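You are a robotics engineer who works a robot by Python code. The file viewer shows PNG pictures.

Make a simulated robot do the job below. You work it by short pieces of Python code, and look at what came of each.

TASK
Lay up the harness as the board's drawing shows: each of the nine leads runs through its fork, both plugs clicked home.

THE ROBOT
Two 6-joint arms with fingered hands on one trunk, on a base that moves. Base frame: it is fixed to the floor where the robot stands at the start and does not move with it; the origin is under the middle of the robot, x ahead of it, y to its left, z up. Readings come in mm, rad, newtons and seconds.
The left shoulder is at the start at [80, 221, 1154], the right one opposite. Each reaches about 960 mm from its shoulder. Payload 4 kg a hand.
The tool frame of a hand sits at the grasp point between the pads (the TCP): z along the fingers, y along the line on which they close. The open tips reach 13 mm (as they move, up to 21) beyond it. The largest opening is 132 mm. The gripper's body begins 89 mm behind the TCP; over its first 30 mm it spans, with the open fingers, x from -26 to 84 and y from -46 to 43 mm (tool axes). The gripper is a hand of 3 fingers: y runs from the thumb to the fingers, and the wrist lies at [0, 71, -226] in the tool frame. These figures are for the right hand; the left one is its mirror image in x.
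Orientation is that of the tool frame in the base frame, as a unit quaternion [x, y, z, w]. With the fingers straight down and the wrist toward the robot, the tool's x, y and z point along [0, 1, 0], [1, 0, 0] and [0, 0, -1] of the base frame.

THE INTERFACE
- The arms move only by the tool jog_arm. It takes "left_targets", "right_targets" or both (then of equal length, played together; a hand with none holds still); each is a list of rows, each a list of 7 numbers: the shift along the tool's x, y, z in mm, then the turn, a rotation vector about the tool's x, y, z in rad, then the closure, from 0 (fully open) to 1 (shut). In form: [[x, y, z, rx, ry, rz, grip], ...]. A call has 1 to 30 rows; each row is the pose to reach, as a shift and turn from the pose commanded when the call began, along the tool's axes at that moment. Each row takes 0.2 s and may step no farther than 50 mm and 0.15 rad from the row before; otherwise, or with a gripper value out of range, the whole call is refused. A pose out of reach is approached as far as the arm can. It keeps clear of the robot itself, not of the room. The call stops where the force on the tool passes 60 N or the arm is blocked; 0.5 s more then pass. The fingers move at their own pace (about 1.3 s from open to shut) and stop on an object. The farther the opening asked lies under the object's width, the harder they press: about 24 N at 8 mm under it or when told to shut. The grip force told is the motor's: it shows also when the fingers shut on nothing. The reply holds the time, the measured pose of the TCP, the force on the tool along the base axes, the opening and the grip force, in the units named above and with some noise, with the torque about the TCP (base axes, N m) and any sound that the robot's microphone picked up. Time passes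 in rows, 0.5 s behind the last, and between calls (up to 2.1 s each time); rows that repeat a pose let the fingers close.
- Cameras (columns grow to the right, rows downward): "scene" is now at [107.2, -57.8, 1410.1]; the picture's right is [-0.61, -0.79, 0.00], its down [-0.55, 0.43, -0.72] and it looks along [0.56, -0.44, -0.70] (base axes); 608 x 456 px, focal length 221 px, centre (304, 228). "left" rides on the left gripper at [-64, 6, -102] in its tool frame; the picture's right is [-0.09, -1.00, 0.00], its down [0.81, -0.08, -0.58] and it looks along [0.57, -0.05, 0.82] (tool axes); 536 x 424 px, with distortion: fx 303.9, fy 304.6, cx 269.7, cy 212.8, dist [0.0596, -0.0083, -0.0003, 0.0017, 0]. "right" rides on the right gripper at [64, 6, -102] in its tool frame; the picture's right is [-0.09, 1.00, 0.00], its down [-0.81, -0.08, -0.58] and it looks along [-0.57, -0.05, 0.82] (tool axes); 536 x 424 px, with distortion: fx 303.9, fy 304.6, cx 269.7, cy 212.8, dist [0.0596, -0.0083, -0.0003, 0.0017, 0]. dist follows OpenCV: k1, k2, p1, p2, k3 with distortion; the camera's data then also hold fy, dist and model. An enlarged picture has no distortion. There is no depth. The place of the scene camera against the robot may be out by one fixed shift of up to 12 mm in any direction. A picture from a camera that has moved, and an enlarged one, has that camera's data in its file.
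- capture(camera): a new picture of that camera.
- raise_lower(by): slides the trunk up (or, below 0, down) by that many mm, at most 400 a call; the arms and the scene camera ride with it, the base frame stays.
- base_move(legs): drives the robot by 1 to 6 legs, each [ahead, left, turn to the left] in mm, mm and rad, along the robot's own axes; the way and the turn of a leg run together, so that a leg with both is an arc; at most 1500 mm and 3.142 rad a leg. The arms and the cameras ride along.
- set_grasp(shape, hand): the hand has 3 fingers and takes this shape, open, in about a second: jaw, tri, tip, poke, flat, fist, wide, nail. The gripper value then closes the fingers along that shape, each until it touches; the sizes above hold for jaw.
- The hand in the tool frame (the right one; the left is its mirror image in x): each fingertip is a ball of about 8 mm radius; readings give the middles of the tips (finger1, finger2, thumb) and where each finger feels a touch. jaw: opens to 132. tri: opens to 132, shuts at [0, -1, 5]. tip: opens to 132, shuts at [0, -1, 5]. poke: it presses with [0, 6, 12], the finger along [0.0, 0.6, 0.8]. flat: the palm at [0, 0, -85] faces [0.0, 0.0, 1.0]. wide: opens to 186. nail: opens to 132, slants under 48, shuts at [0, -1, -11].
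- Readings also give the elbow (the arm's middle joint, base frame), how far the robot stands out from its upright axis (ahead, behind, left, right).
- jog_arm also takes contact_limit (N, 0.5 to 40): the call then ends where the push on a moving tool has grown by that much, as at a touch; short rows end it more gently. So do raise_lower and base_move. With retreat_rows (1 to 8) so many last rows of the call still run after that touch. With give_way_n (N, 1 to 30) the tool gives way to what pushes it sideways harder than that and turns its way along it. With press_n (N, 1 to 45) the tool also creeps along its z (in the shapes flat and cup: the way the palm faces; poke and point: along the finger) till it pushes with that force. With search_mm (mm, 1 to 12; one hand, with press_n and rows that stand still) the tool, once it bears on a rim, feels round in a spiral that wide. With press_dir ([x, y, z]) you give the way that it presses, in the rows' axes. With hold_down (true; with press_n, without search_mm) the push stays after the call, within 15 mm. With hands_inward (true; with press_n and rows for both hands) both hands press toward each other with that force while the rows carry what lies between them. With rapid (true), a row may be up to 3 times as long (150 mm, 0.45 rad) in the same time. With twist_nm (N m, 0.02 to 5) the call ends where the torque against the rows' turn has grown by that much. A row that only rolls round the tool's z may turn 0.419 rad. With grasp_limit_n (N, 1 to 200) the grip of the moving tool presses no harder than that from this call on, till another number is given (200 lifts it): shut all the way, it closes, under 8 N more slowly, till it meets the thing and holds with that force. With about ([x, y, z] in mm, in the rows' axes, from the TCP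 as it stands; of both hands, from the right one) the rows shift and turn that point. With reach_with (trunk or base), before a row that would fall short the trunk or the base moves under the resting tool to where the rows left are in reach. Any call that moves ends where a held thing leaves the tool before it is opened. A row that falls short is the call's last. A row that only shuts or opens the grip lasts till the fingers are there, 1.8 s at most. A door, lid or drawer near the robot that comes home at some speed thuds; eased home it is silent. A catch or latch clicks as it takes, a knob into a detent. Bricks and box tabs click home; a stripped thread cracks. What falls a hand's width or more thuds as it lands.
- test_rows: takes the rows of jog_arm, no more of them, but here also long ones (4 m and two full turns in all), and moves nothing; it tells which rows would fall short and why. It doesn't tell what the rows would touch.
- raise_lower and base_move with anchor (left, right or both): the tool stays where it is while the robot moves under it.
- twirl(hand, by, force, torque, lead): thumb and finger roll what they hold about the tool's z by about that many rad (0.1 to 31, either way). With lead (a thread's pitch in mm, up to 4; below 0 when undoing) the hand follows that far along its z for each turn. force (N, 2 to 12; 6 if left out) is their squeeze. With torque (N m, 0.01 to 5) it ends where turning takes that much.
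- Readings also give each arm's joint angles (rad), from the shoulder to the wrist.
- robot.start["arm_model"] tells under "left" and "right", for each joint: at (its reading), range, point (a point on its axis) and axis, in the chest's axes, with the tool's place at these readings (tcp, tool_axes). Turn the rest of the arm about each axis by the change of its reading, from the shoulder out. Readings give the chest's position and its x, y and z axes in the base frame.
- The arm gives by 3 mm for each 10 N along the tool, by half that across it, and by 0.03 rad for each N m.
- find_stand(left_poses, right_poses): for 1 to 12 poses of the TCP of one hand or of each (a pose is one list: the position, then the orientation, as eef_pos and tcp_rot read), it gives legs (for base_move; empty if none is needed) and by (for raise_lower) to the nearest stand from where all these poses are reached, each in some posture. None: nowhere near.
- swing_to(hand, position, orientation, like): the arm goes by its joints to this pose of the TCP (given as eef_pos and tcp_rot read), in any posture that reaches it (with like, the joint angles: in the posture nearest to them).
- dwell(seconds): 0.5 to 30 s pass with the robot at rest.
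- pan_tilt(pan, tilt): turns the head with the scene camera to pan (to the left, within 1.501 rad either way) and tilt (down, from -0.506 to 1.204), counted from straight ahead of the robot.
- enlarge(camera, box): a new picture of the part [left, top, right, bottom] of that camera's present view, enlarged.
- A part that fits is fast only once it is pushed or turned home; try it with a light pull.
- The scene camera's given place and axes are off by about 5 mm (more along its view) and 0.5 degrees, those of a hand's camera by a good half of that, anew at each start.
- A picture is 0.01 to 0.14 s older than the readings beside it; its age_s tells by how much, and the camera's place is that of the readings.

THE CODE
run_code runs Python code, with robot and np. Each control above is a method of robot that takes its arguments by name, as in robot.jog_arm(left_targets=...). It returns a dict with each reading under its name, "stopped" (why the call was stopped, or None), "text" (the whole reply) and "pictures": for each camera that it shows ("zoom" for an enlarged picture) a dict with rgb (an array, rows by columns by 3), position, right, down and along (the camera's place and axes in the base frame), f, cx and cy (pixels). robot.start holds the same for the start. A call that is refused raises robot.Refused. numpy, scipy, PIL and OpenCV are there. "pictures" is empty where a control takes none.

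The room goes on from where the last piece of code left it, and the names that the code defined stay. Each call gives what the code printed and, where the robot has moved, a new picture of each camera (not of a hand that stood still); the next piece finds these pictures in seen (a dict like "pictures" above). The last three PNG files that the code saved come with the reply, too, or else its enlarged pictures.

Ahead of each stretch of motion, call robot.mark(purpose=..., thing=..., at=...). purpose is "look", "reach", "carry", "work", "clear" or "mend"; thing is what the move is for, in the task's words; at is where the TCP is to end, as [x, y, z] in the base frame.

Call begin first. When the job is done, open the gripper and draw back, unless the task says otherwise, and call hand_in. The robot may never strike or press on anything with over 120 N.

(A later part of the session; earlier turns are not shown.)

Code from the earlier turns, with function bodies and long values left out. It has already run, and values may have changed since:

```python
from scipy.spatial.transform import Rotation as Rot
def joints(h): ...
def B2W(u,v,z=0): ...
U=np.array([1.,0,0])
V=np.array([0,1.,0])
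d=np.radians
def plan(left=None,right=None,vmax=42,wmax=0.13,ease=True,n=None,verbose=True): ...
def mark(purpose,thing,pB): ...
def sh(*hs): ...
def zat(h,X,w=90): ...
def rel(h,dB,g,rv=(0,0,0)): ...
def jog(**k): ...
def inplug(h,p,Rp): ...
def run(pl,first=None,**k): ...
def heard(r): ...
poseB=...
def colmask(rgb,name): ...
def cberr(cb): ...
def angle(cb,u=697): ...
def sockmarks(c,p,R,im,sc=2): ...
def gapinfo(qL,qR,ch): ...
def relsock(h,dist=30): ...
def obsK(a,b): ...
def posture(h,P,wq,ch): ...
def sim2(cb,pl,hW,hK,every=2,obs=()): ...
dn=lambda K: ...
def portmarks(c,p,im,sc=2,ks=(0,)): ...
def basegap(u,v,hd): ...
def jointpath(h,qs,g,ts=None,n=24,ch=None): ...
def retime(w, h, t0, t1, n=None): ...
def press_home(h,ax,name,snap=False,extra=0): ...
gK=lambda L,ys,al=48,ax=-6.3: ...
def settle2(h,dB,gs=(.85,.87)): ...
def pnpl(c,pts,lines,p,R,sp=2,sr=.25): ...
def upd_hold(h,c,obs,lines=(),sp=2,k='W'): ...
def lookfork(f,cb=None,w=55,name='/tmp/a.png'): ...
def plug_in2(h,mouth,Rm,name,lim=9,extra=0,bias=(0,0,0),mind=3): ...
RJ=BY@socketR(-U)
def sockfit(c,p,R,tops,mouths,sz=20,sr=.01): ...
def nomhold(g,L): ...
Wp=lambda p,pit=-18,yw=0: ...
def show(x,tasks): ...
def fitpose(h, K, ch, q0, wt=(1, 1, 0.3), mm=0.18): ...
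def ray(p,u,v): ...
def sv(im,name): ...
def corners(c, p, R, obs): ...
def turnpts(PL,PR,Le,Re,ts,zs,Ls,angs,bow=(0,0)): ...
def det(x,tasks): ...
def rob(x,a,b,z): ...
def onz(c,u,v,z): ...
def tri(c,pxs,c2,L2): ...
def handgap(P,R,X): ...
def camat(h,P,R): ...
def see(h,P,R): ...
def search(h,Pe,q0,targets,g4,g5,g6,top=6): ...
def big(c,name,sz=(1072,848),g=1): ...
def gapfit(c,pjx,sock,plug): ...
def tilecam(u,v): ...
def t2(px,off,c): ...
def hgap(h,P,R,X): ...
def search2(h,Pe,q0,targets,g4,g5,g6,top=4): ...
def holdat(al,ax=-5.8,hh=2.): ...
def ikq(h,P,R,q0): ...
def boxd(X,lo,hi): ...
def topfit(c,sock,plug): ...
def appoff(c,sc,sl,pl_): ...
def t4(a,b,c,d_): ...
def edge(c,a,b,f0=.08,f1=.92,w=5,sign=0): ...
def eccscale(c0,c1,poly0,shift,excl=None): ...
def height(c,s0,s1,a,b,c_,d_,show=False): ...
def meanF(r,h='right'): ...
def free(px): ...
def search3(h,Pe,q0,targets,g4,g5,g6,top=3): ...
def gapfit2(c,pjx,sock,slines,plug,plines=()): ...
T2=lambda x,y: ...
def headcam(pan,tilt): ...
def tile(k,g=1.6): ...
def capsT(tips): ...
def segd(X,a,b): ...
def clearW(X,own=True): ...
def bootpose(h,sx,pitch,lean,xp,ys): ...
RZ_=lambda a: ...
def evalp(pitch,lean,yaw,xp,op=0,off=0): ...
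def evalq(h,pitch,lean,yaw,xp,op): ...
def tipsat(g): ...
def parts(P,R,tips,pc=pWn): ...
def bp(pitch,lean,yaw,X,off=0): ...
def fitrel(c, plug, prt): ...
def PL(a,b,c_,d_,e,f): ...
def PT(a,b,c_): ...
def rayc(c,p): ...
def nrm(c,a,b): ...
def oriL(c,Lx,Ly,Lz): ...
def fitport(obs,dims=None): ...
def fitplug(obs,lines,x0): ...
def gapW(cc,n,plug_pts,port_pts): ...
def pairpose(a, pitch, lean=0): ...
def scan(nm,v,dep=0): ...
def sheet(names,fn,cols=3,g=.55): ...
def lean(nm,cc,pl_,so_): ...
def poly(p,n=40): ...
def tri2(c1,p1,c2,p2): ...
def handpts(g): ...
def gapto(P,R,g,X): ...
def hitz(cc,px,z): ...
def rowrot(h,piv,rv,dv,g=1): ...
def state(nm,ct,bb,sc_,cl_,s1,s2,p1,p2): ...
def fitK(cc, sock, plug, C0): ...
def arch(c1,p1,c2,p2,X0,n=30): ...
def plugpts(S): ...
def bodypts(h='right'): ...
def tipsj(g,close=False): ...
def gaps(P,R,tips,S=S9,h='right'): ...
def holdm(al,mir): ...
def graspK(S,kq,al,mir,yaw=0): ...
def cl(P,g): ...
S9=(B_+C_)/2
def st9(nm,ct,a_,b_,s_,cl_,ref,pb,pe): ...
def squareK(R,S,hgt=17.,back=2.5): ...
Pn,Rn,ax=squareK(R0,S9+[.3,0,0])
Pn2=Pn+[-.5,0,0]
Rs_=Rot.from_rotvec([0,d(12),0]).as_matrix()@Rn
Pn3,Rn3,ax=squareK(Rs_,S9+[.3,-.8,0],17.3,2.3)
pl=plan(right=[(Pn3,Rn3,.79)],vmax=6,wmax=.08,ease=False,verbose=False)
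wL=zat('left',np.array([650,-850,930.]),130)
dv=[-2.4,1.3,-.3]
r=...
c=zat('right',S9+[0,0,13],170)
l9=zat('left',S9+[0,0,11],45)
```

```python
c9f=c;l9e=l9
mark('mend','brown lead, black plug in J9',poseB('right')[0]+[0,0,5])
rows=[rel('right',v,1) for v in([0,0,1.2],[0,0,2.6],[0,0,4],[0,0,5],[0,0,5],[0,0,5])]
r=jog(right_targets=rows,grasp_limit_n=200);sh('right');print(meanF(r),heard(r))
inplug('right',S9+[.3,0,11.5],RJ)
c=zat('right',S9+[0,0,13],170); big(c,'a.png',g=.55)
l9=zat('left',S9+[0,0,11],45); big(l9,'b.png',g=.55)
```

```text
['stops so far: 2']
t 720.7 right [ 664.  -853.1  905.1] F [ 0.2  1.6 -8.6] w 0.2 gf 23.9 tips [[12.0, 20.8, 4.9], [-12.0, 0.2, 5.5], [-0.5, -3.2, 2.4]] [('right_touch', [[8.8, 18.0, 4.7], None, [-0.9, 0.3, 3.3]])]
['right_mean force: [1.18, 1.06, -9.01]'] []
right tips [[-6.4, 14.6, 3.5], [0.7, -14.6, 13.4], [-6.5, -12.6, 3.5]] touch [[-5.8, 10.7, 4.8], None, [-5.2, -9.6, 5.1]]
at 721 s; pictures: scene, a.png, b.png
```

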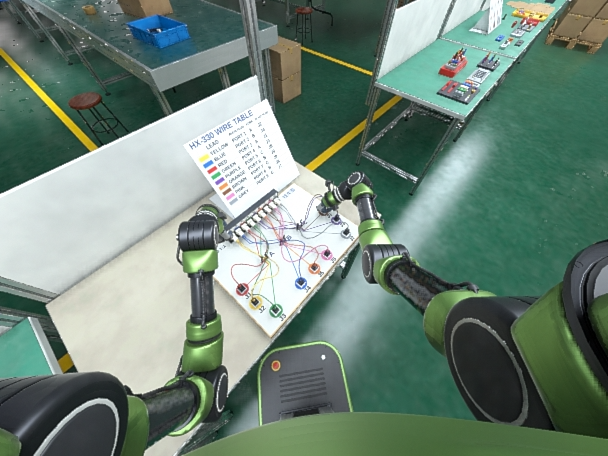

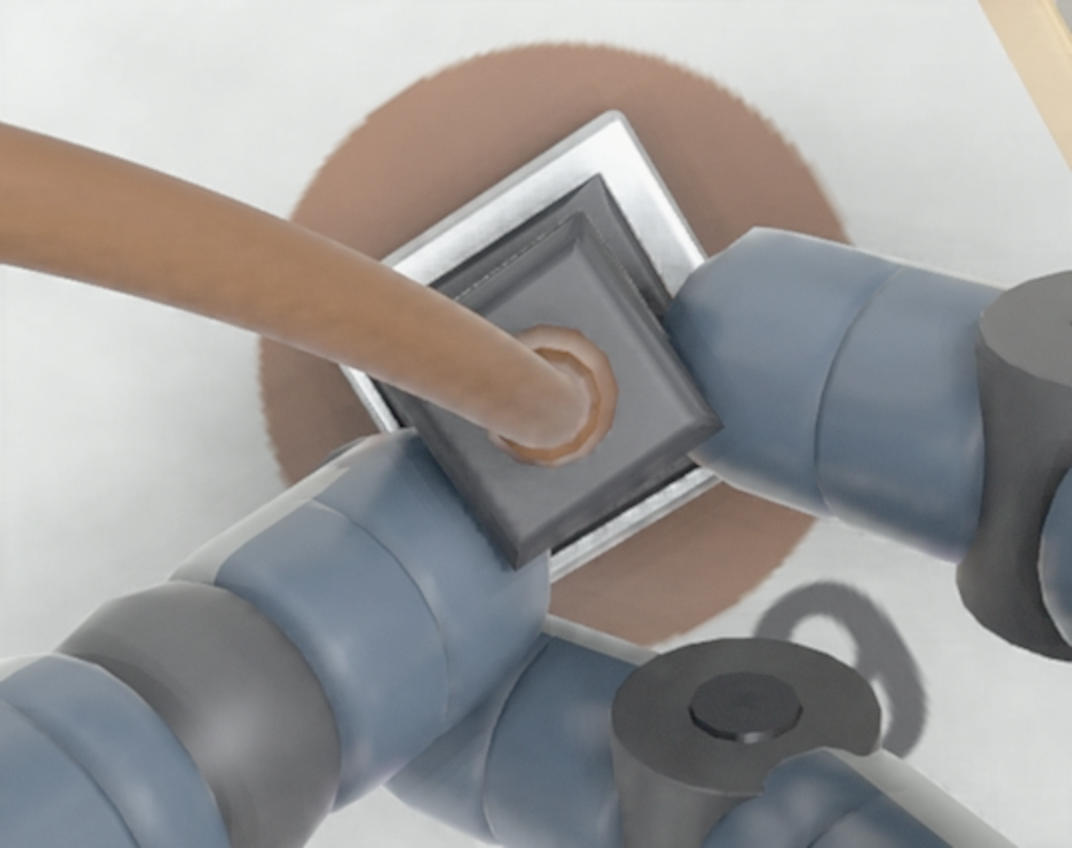

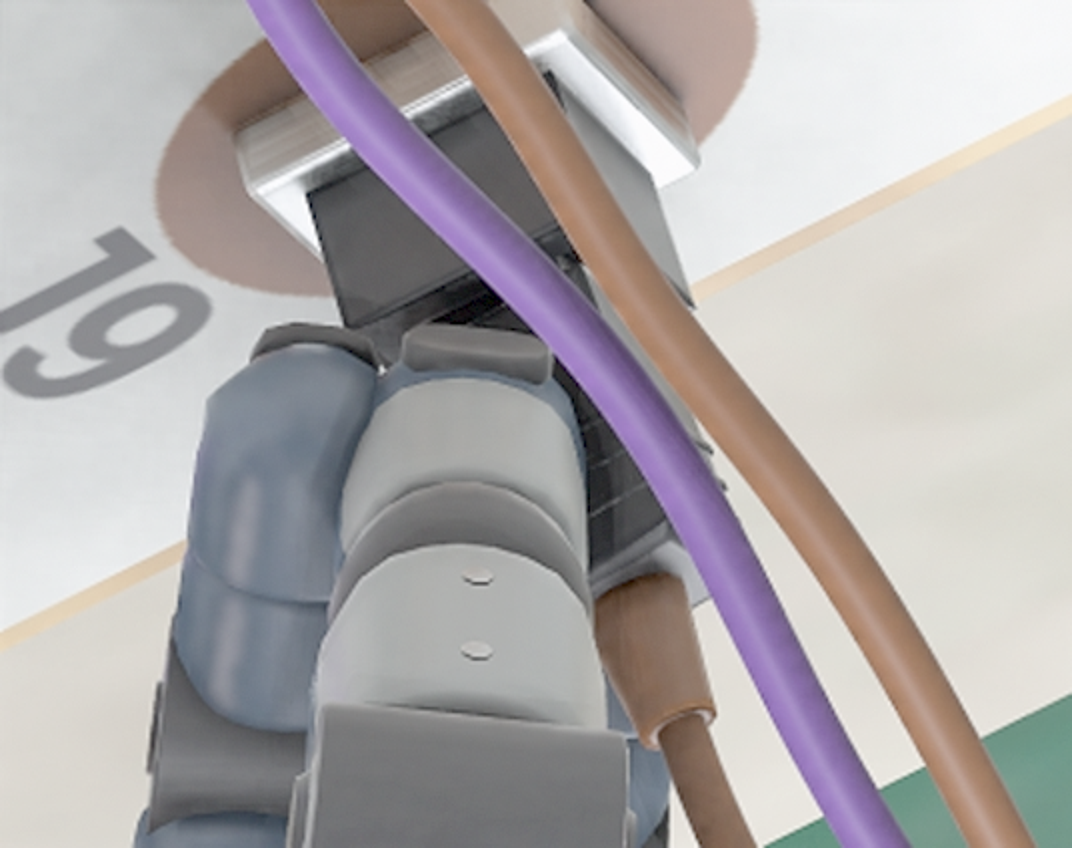

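```python
rows=[rel('right',v,1) for v in([-.8,.4,0],[-1.6,.8,0],[-1.8,.8,.6],[-1.8,.8,.6],[-1.8,.8,.6],[-1.8,.8,.6])]
r=jog(right_targets=rows);sh('right');print(meanF(r),heard(r))
c=zat('right',S9+[0,0,13],170); big(c,'a.png',g=.55)
l9=zat('left',S9+[0,0,11],45); big(l9,'b.png',g=.55)
```

```text
['stops so far: 2']
t 722.0 right [ 662.6 -853.1  907.1] F [ 1.8 -0.3 -9.2] w 0.2 gf 24.3 tips [[12.0, 20.8, 4.9], [-12.0, 0.2, 5.5], [-0.5, -3.2, 2.4]] [('right_touch', [[8.9, 16.7, 4.9], None, [-0.9, 0.8, 4.1]])]
['right_mean force: [2.06, -0.09, -9.1]'] []
at 722 s; pictures: scene, a.png, b.png
```

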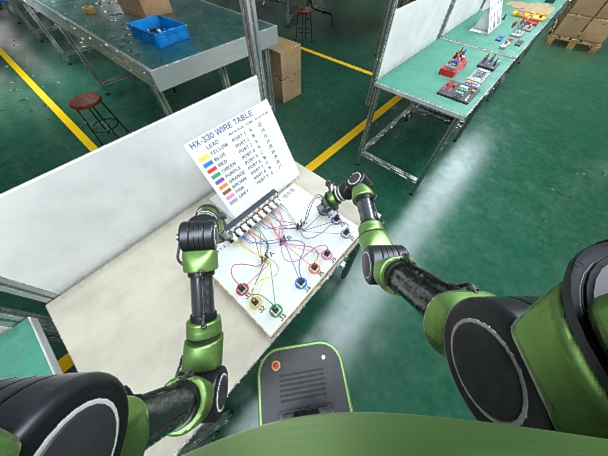

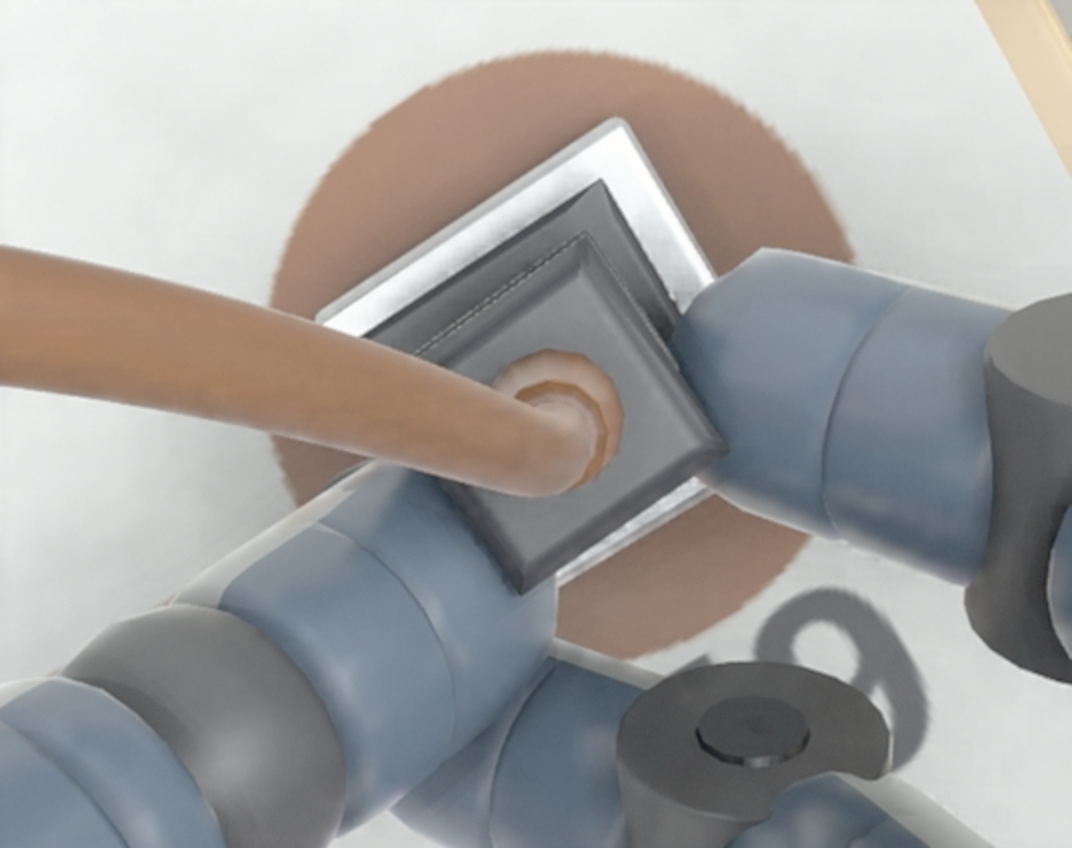

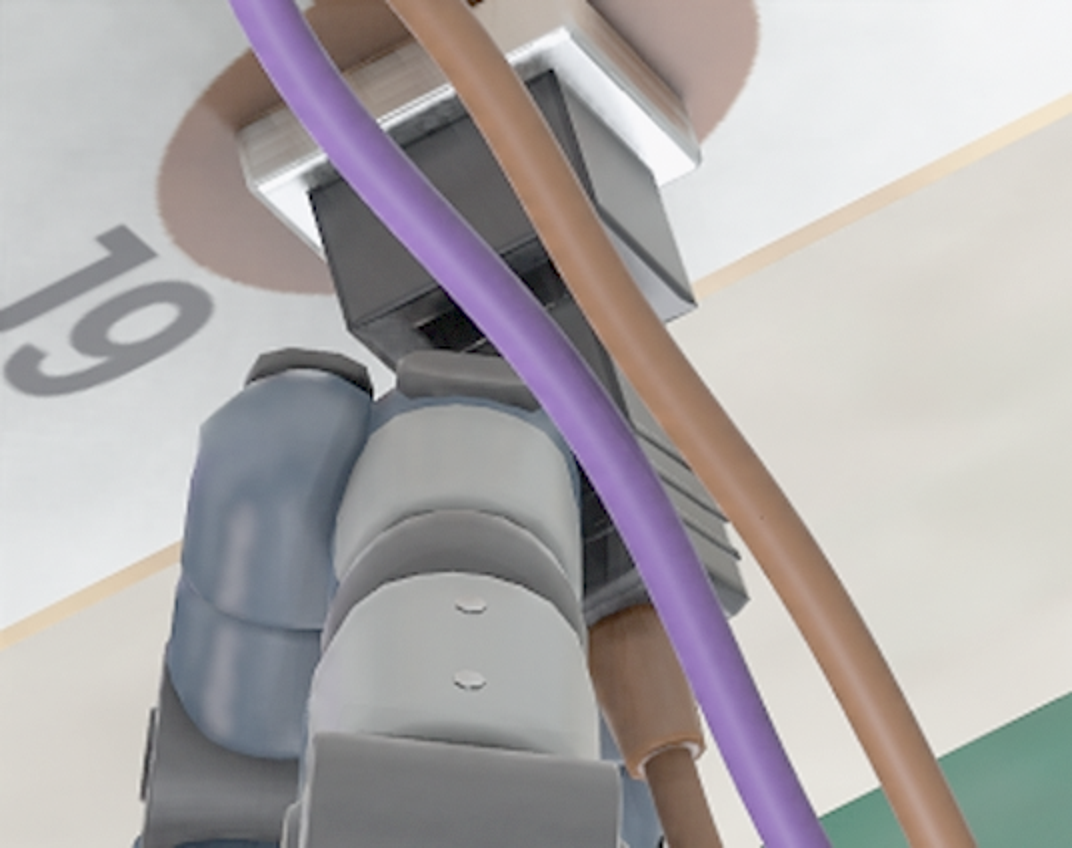

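```python
rows=[rel('right',v,1) for v in([.4,0,.6],[.8,0,1.2],[.8,0,1.2],[.8,0,1.2])]
r=jog(right_targets=rows);sh('right');print(meanF(r),heard(r))
c=zat('right',S9+[0,0,13],170); big(c,'a.png',g=.55)
l9=zat('left',S9+[0,0,11],45); big(l9,'b.png',g=.55)
```

```text
['heard: pop', 'stops so far: 2']
t 723.4 right [ 661.5 -851.6  910.3] F [ 0.2 -0.   1.1] w 0.2 gf 10.6 tips [[12.3, 22.4, 6.5], [-11.4, 0.7, 5.0], [-0.5, -3.2, 2.4]] [('right_touch', [[9.4, 16.4, 5.2], None, [-1.5, 1.3, 3.7]])]
['right_mean force: [0.88, -0.06, -2.51]'] ['heard: pop']
at 723 s; pictures: scene, right, a.png, b.png
```

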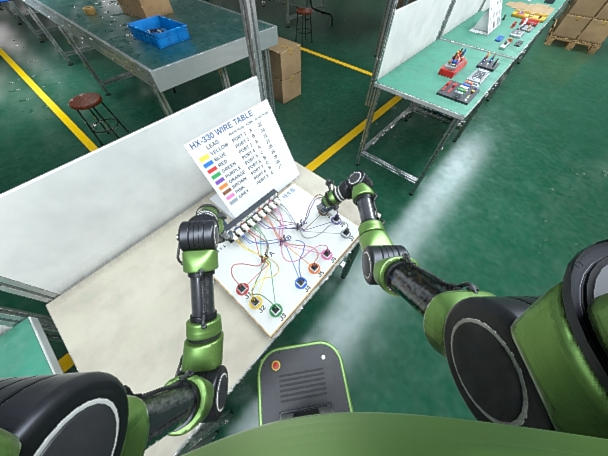

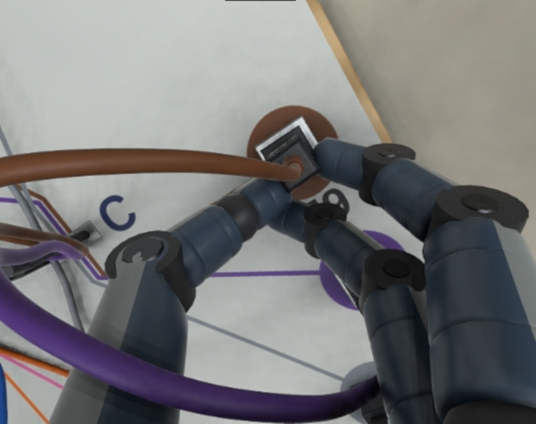

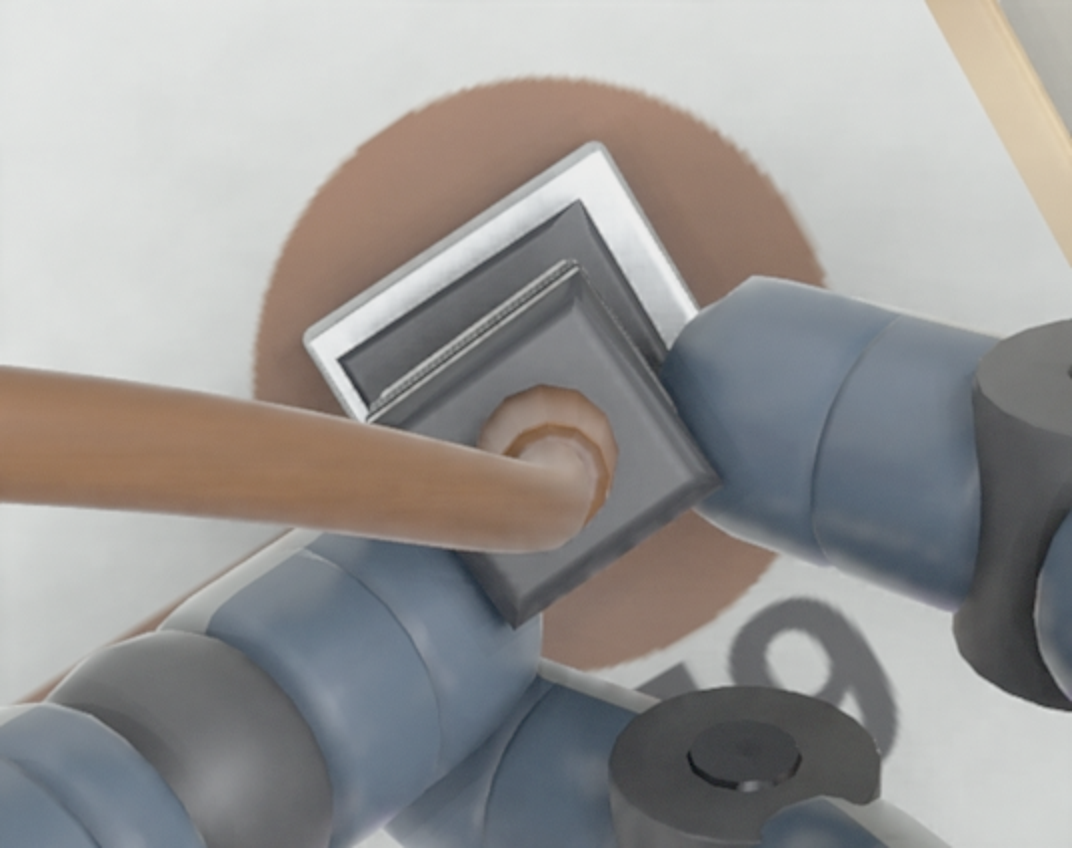

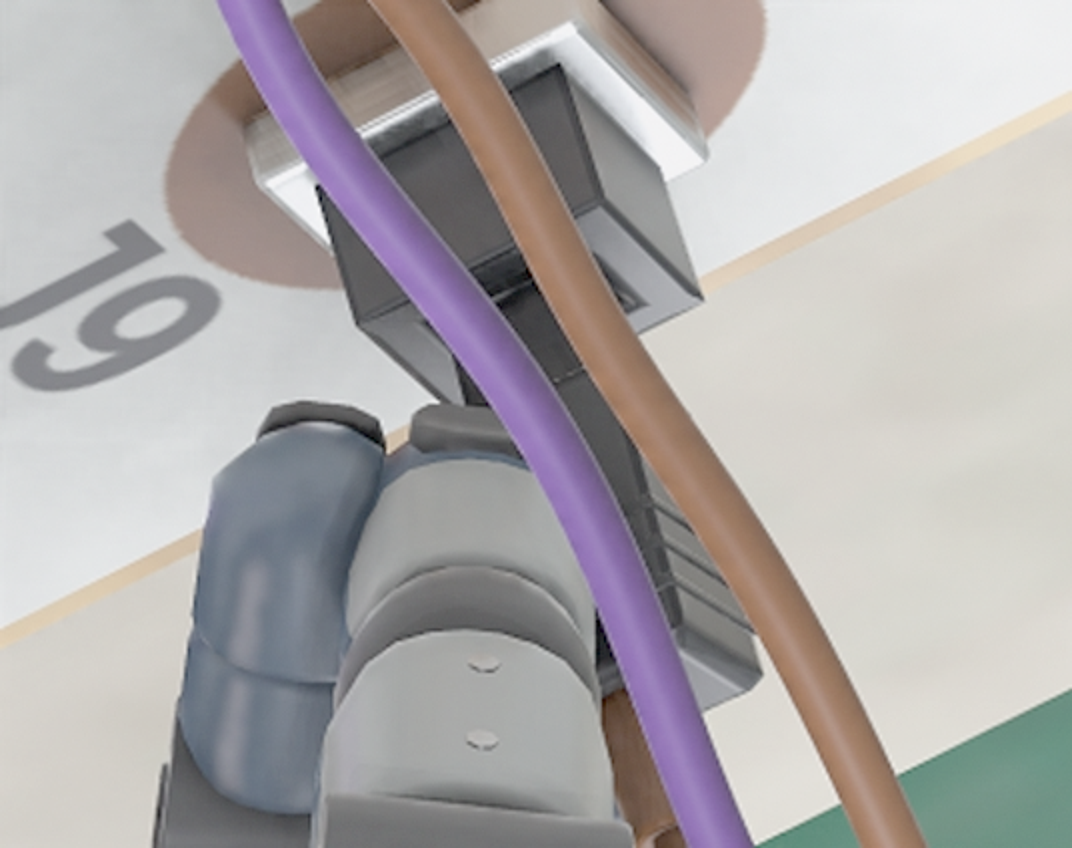

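```python
k9=np.array([10.35,10.35,0])
print('top offset',(hitz(c,(548,455),915.3)-(hitz(c,(338,358),885)-k9)).round(2))
mark('work','brown lead, black plug in J9',poseB('right')[0]+[1,0,-9])
rows=[rel('right',v,1) for v in([.5,-.2,-1.5],[1,-.4,-3.5],[1.4,-.5,-5.5],[1.7,-.5,-7.5],[1.9,-.5,-9],[1.9,-.5,-9],[1.9,-.5,-9])]
r=jog(right_targets=rows,contact_limit=18);sh('right');print(meanF(r),heard(r))
c=zat('right',S9+[0,0,13],170); big(c,'a.png',g=.55)
l9=zat('left',S9+[0,0,11],45); big(l9,'b.png',g=.55)
```

```text
top offset [-1.75 -1.69 30.3 ]
['stops so far: 2']
t 725.0 right [ 661.6 -852.2  905.8] F [-1.4  1.8 10.3] w 0.5 gf 24.4 tips [[11.8, 21.9, 4.3], [-12.3, -0.4, 4.0], [-0.3, -0.9, 1.7]] [('right_touch', [[8.6, 18.2, 3.9], None, [0.2, 2.3, 3.0]])]
['right_mean force: [-1.47, 1.81, 10.15]'] []
at 725 s; pictures: scene, right, a.png, b.png
```

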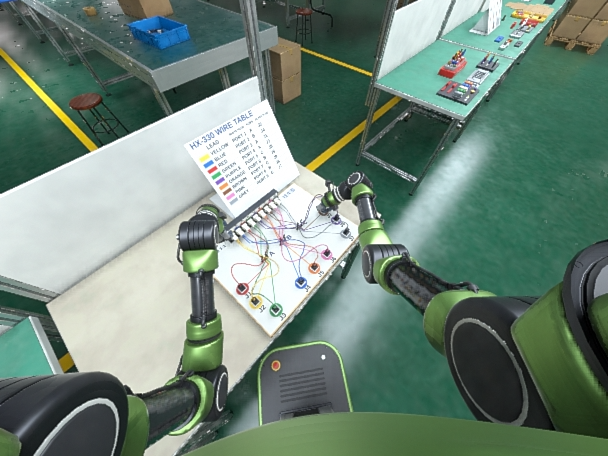

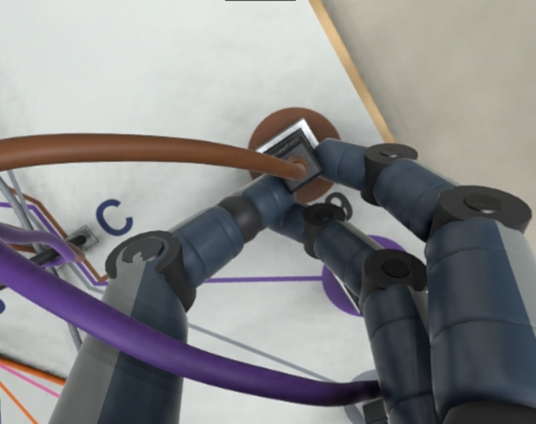

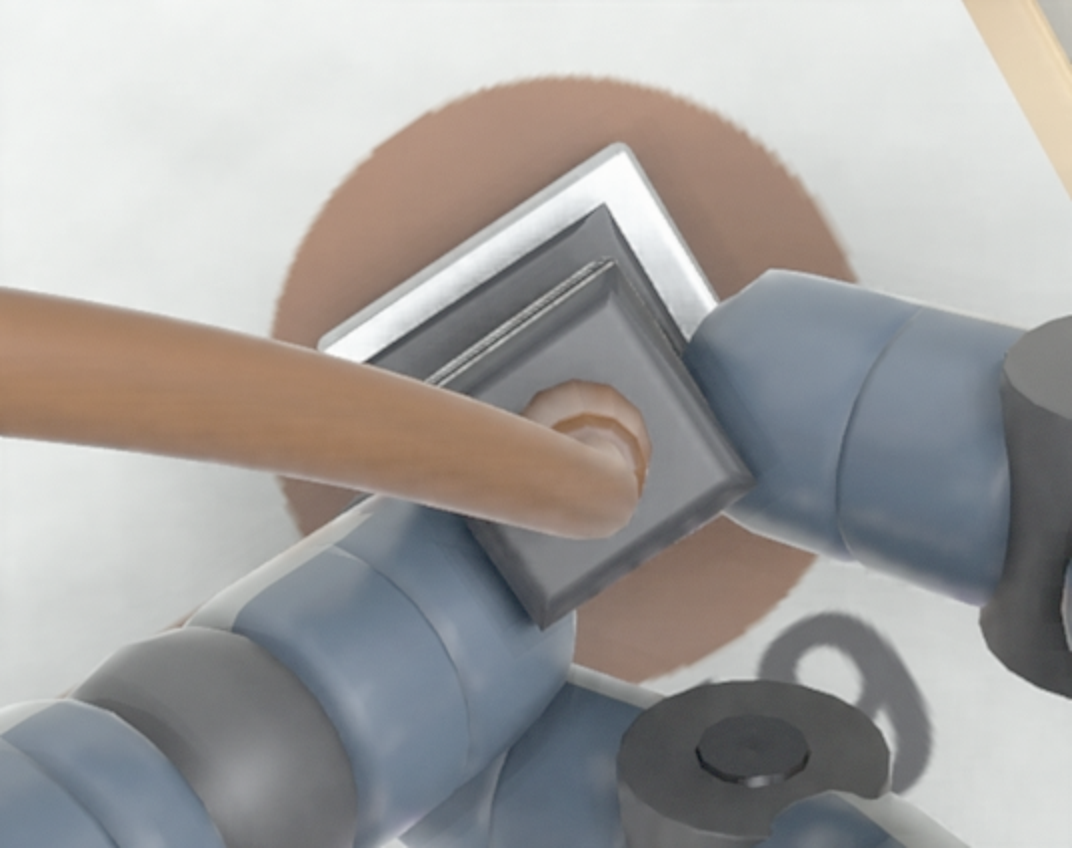

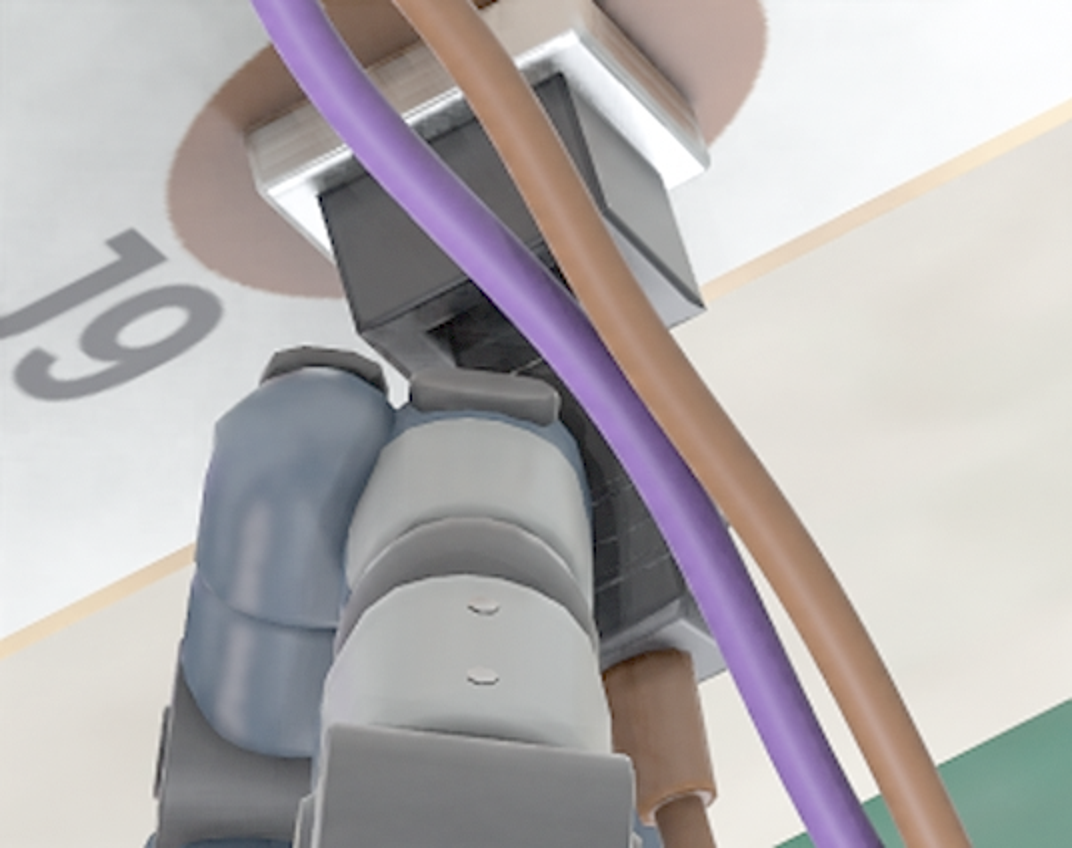

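```python
print('top offset',(hitz(c,(580,450),912.3)-(hitz(c,(605,203),885)-np.array([10.35,-10.35,0]))).round(2))
rows=[rel('right',v,1) for v in([.6,1.3,-.5],[1.1,2.3,-2],[1.3,2.5,-4],[1.4,2.5,-6],[1.4,2.5,-7],[1.4,2.5,-7],[1.4,2.5,-7])]
r=jog(right_targets=rows,contact_limit=12);sh('right');print(meanF(r),heard(r))
c=zat('right',S9+[0,0,13],170); big(c,'a.png',g=.55)
l9=zat('left',S9+[0,0,11],45); big(l9,'b.png',g=.55)
```

```text
top offset [-0.97 -2.17 27.3 ]
['heard: snap', 'stops so far: 2']
t 726.6 right [ 663.7 -852.6  900.4] F [-4.8  0.1 11.9] w 0.6 gf 23.6 tips [[11.8, 21.9, 4.3], [-12.3, -0.4, 4.0], [-0.3, -0.9, 1.7]] [('right_touch', [[10.2, 17.6, 4.4], None, [-0.1, 2.4, 3.1]])]
['right_mean force: [-4.36, 2.55, 12.27]'] ['heard: snap']
at 727 s; pictures: scene, right, a.png, b.png
```

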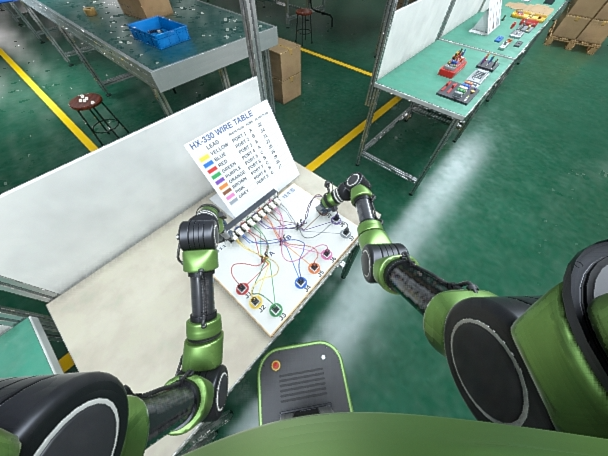

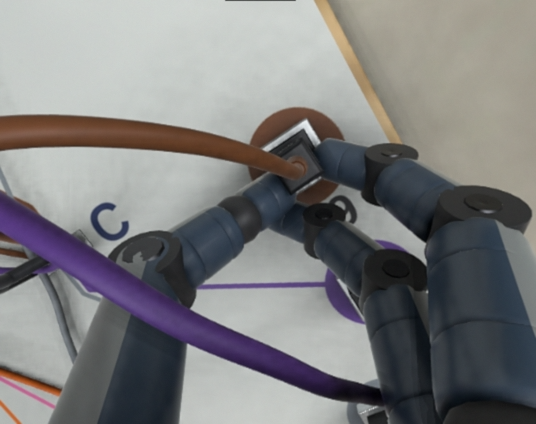

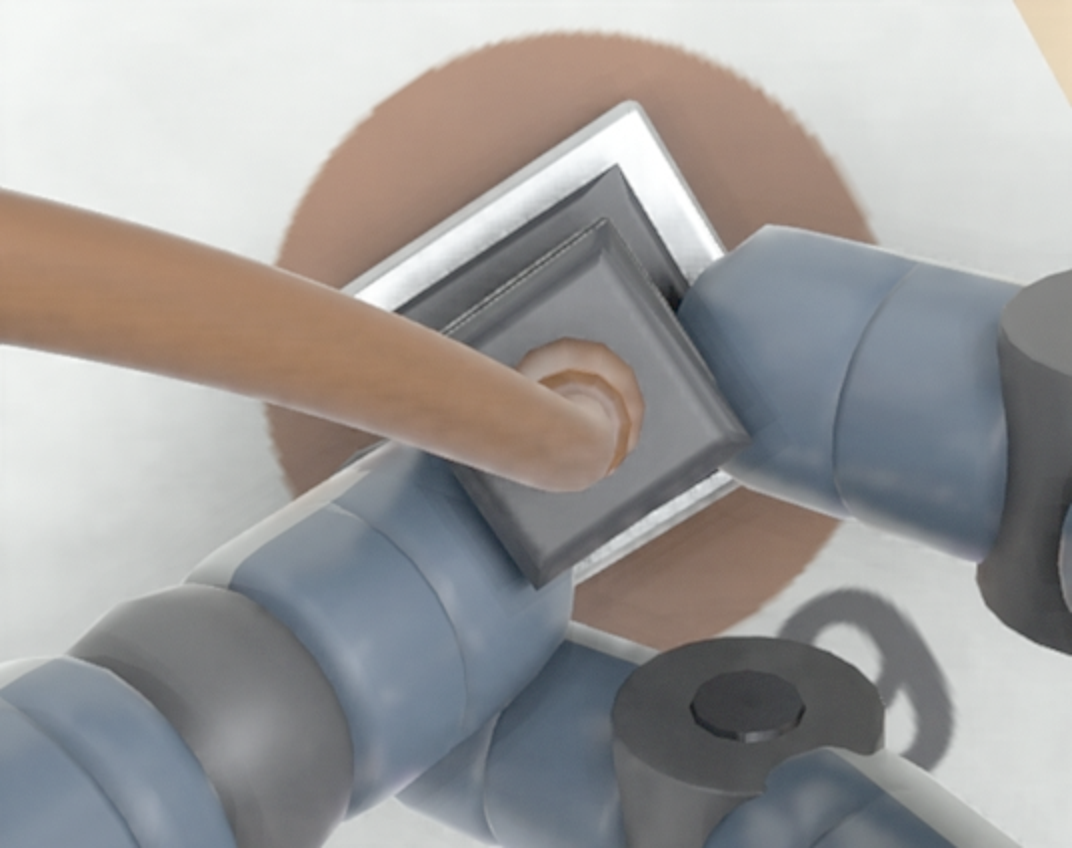

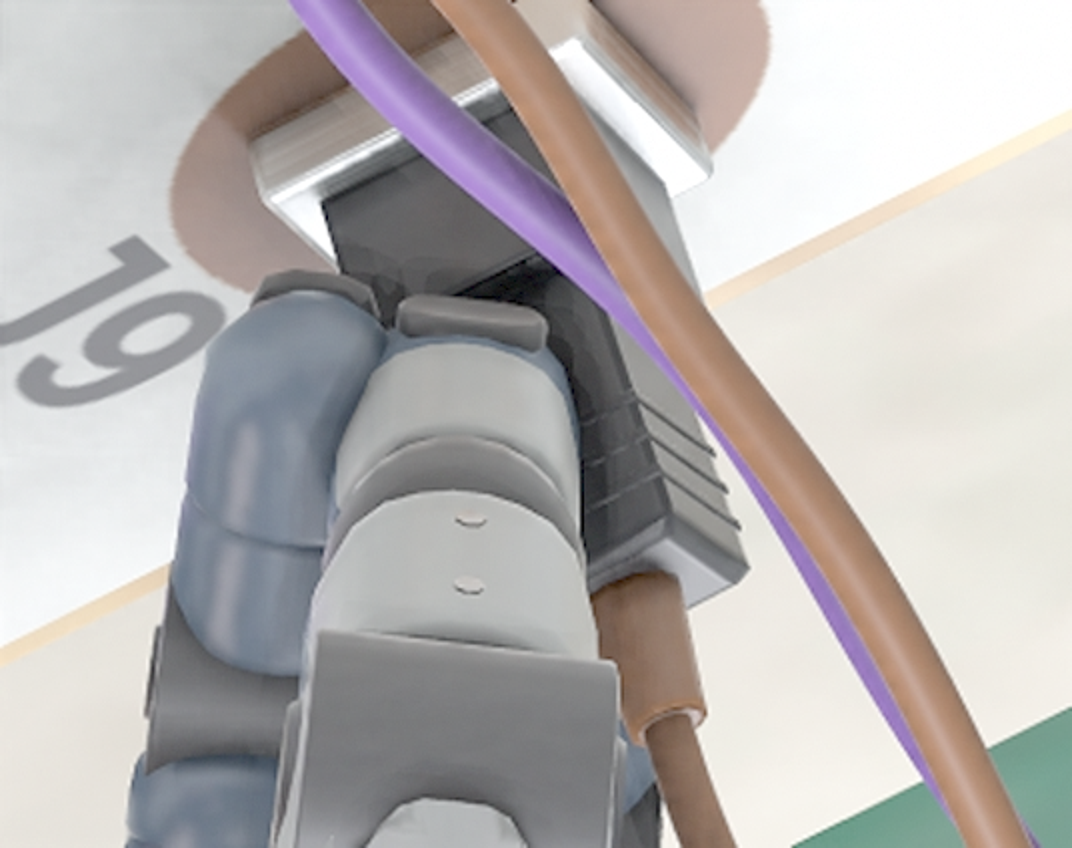

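```python
import inspect
print(poseB('right'))
```

```text
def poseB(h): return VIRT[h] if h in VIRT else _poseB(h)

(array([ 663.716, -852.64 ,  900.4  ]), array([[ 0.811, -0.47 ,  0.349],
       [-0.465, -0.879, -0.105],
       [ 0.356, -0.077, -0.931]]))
at 727 s; pictures: none, as the robot has not moved
```

```python
c0=zat('left',S9+[0,0,11],45);big(c0,'a0.png',(800,632))
mark('work',"brown lead's black plug in J9",poseB('right')[0]+[-1,0,3])
v=np.array([-2,.5,7.5])
r=jog(right_targets=[rel('right',v*k,1) for k in (.4,.8,1,1,1,1)])
print(meanF(r),poseB('right')[0]);inplug('right',S9,RJ)
c1=zat('left',S9+[0,0,11],45);big(c1,'a1.png',(800,632))
print(r['text'])
```

```text
['stops so far: 2']
['right_mean force: [0.51, -2.75, 1.06]'] [ 662.177 -850.709  900.5  ]
right tips [[-14.0, 13.1, 5.9], [-7.5, -17.7, 15.3], [-13.9, -12.8, 6.1]] touch [[-12.2, 8.5, 6.5], None, [-12.3, -9.9, 7.5]]
t: 727.9
left_eef_pos: [623.4, -674.2, 1065.6]
left_tcp_rot: [-0.37, 0.912, -0.176, 0.001]
left_contact_force: [0.1, 0.4, -1.1]
left_mean force: [0.04, -0.35, -0.16]
left_ft_torque: [-0.01, 0.02, 0.03]
left_grip_width: 17.9
left_grasp_force: 0.0
left_shape: tip
left_fingertips: [[-11.5, 17.0, 4.9], [11.8, 16.2, 5.4], [0.4, -19.1, 3.5]]
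left_joint angles: [-0.089, -0.047, 0.0, 2.201, -0.183, -1.133, -2.813]
left_elbow: [403.4, -281.6, 1097.1]
right_eef_pos: [381.2, -1008.4, 900.5]
right_tcp_rot: [0.905, -0.385, 0.181, 0.034]
right_contact_force: [-0.5, -2.9, 0.1]
right_mean force: [0.51, -2.75, 1.06]
right_ft_torque: [-0.04, -0.01, 0.02]
right_grip_width: 0.0
right_grasp_force: 24.2
right_shape: jaw
right_fingertips: [[11.8, 21.9, 4.3], [-12.3, -0.4, 4.0], [-0.3, -0.9, 1.7]]
right_touch: [[8.6, 18.3, 5.3], -, [-0.6, 2.5, 3.0]]
right_joint angles: [0.127, 0.543, 0.0, 0.946, 0.846, -1.492, 1.037]
right_elbow: [118.7, -705.1, 1177.6]
right joints allow a turn about the tool's z of: [1.571, -4.363]
trunk travel left (down, up): [-728.0, 112.0]
robot x, y, heading: [163.6, -311.7, -0.998]
stands out: [747.0, 290.0, 298.0, 354.0]
chest position: [166.8, -319.3, 1475.9]
chest axes: [[0.5392, -0.8422, -0.0028], [0.8422, 0.5392, 0.0004], [0.0012, -0.0025, 1.0]]
head pan, tilt: [-0.152, 1.0]
stops so far: 2
at 728 s; pictures: scene, a0.png, a1.png
```

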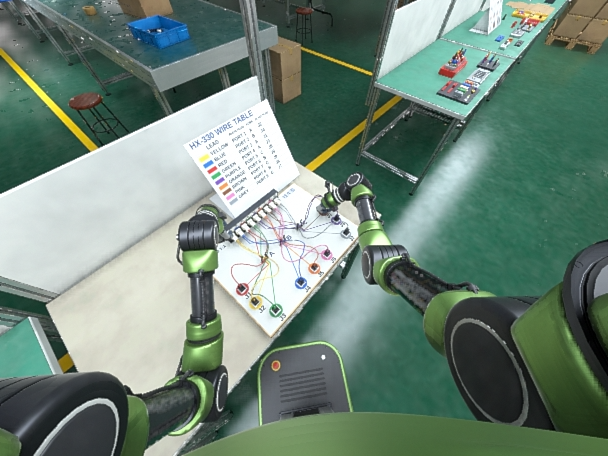

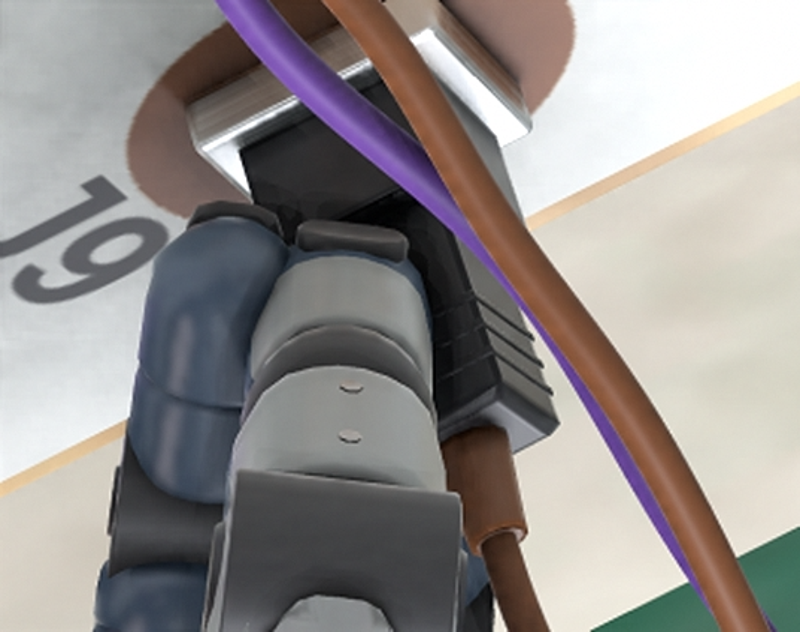

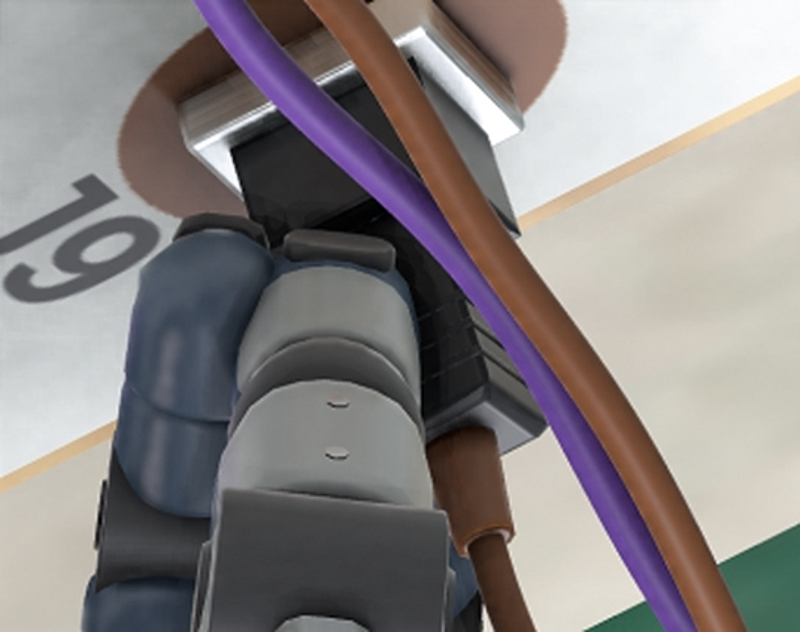

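```python
def FB(r,h='right'):
    import json
    f=np.array(json.loads(meanF(r,h)[0].split(':')[1]));return np.array([f@U,f@V,f[2]]).round(1)
print(U,V,FB(r))
z0=zat('right',S9+[0,0,13],170);big(z0,'z0.png',(800,632),)
v=np.array([.3,-.3,2.3])
r=jog(right_targets=[rel('right',v*k,1) for k in (.5,1,1,1,1,1,1)])
print(FB(r),poseB('right')[0])
c2=zat('left',S9+[0,0,11],45);big(c2,'a2.png',(800,632))
z1=zat('right',S9+[0,0,13],170);big(z1,'z1.png',(800,632),)
```

```text
[1. 0. 0.] [0. 1. 0.] [ 0.5 -2.8  1.1]
['stops so far: 2']
[ 1.1 -2.9 -3. ] [ 661.956 -850.673  901.   ]
at 729 s; pictures: scene, z0.png, a2.png, z1.png
```

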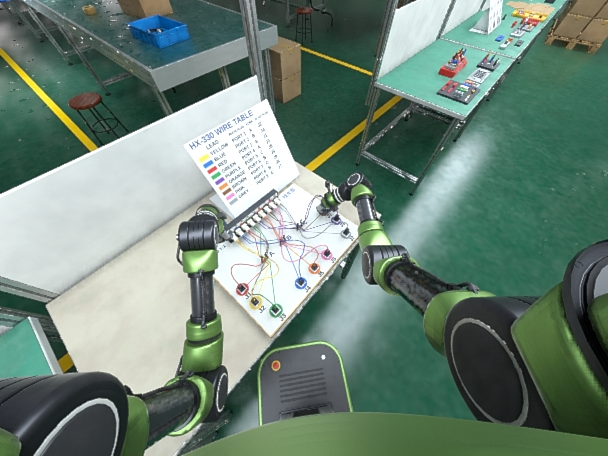

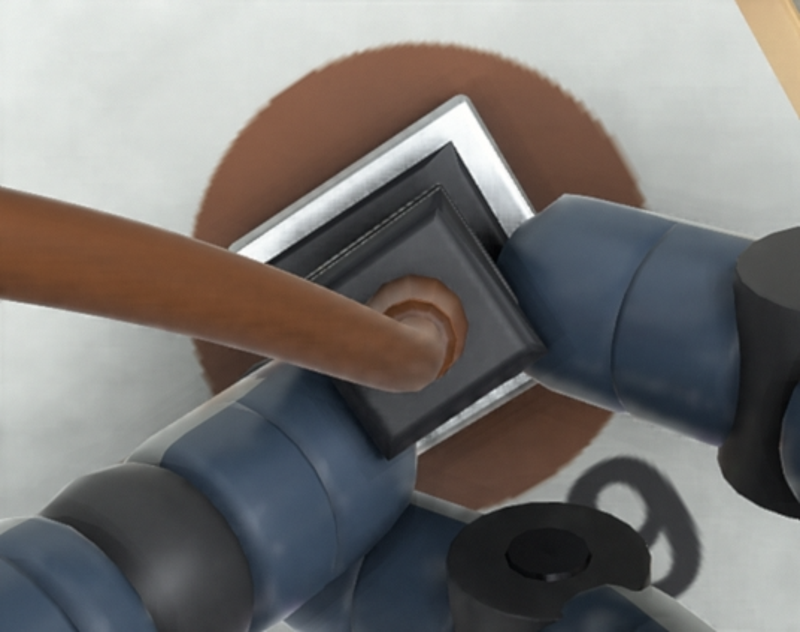

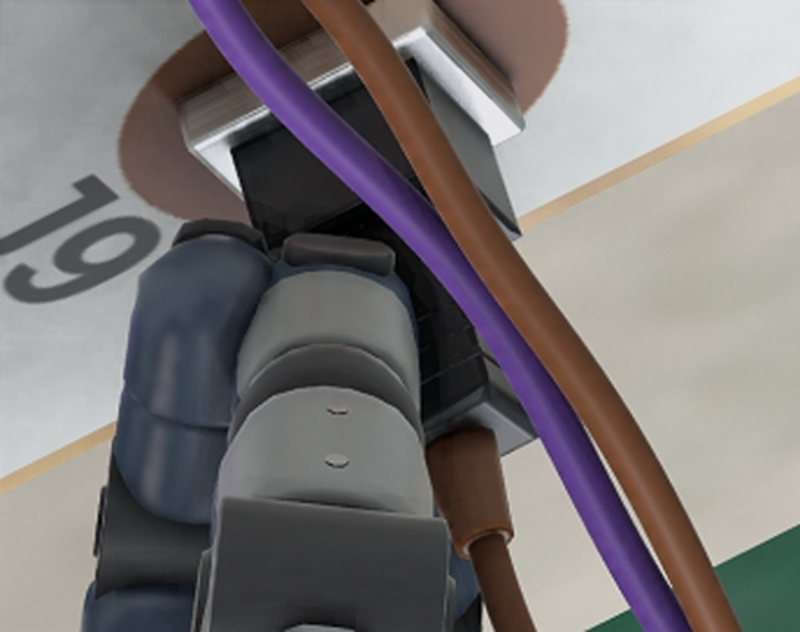

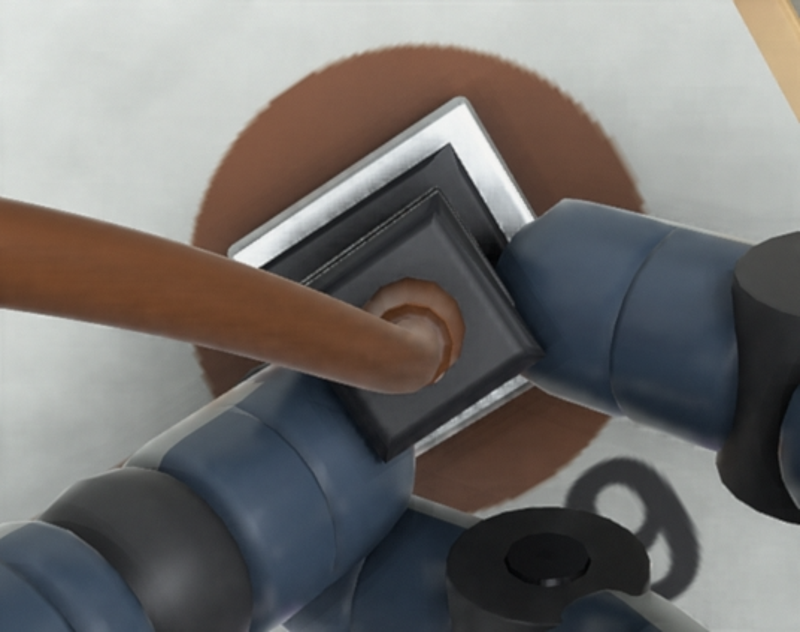

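```python
RBW=np.array([np.array(B2W(*e))-np.array(B2W(0,0,0)) for e in np.eye(3)])
def FB(r,h='right'):
    import json
    f=np.array(json.loads(meanF(r,h)[0].split(':')[1]));return (RBW@f).round(1)
print(FB(r))
f=FB(r)
v=np.array([0.15*f[0]-.3,0.15*f[1],1.2])
r=jog(right_targets=[rel('right',v*k,1) for k in (.6,1,1,1,1,1,1)])
print(FB(r),poseB('right')[0])
c3=zat('left',S9+[0,0,11],45);big(c3,'a3.png',(800,632))
z2=zat('right',S9+[0,0,13],170);big(z2,'z2.png',(800,632),)
```

```text
[ 1.9 -2.4 -3. ]
['stops so far: 2']
[ 0.6 -0.8 -5.7] [ 663.378 -852.222  901.5  ]
at 731 s; pictures: scene, a3.png, z2.png
```

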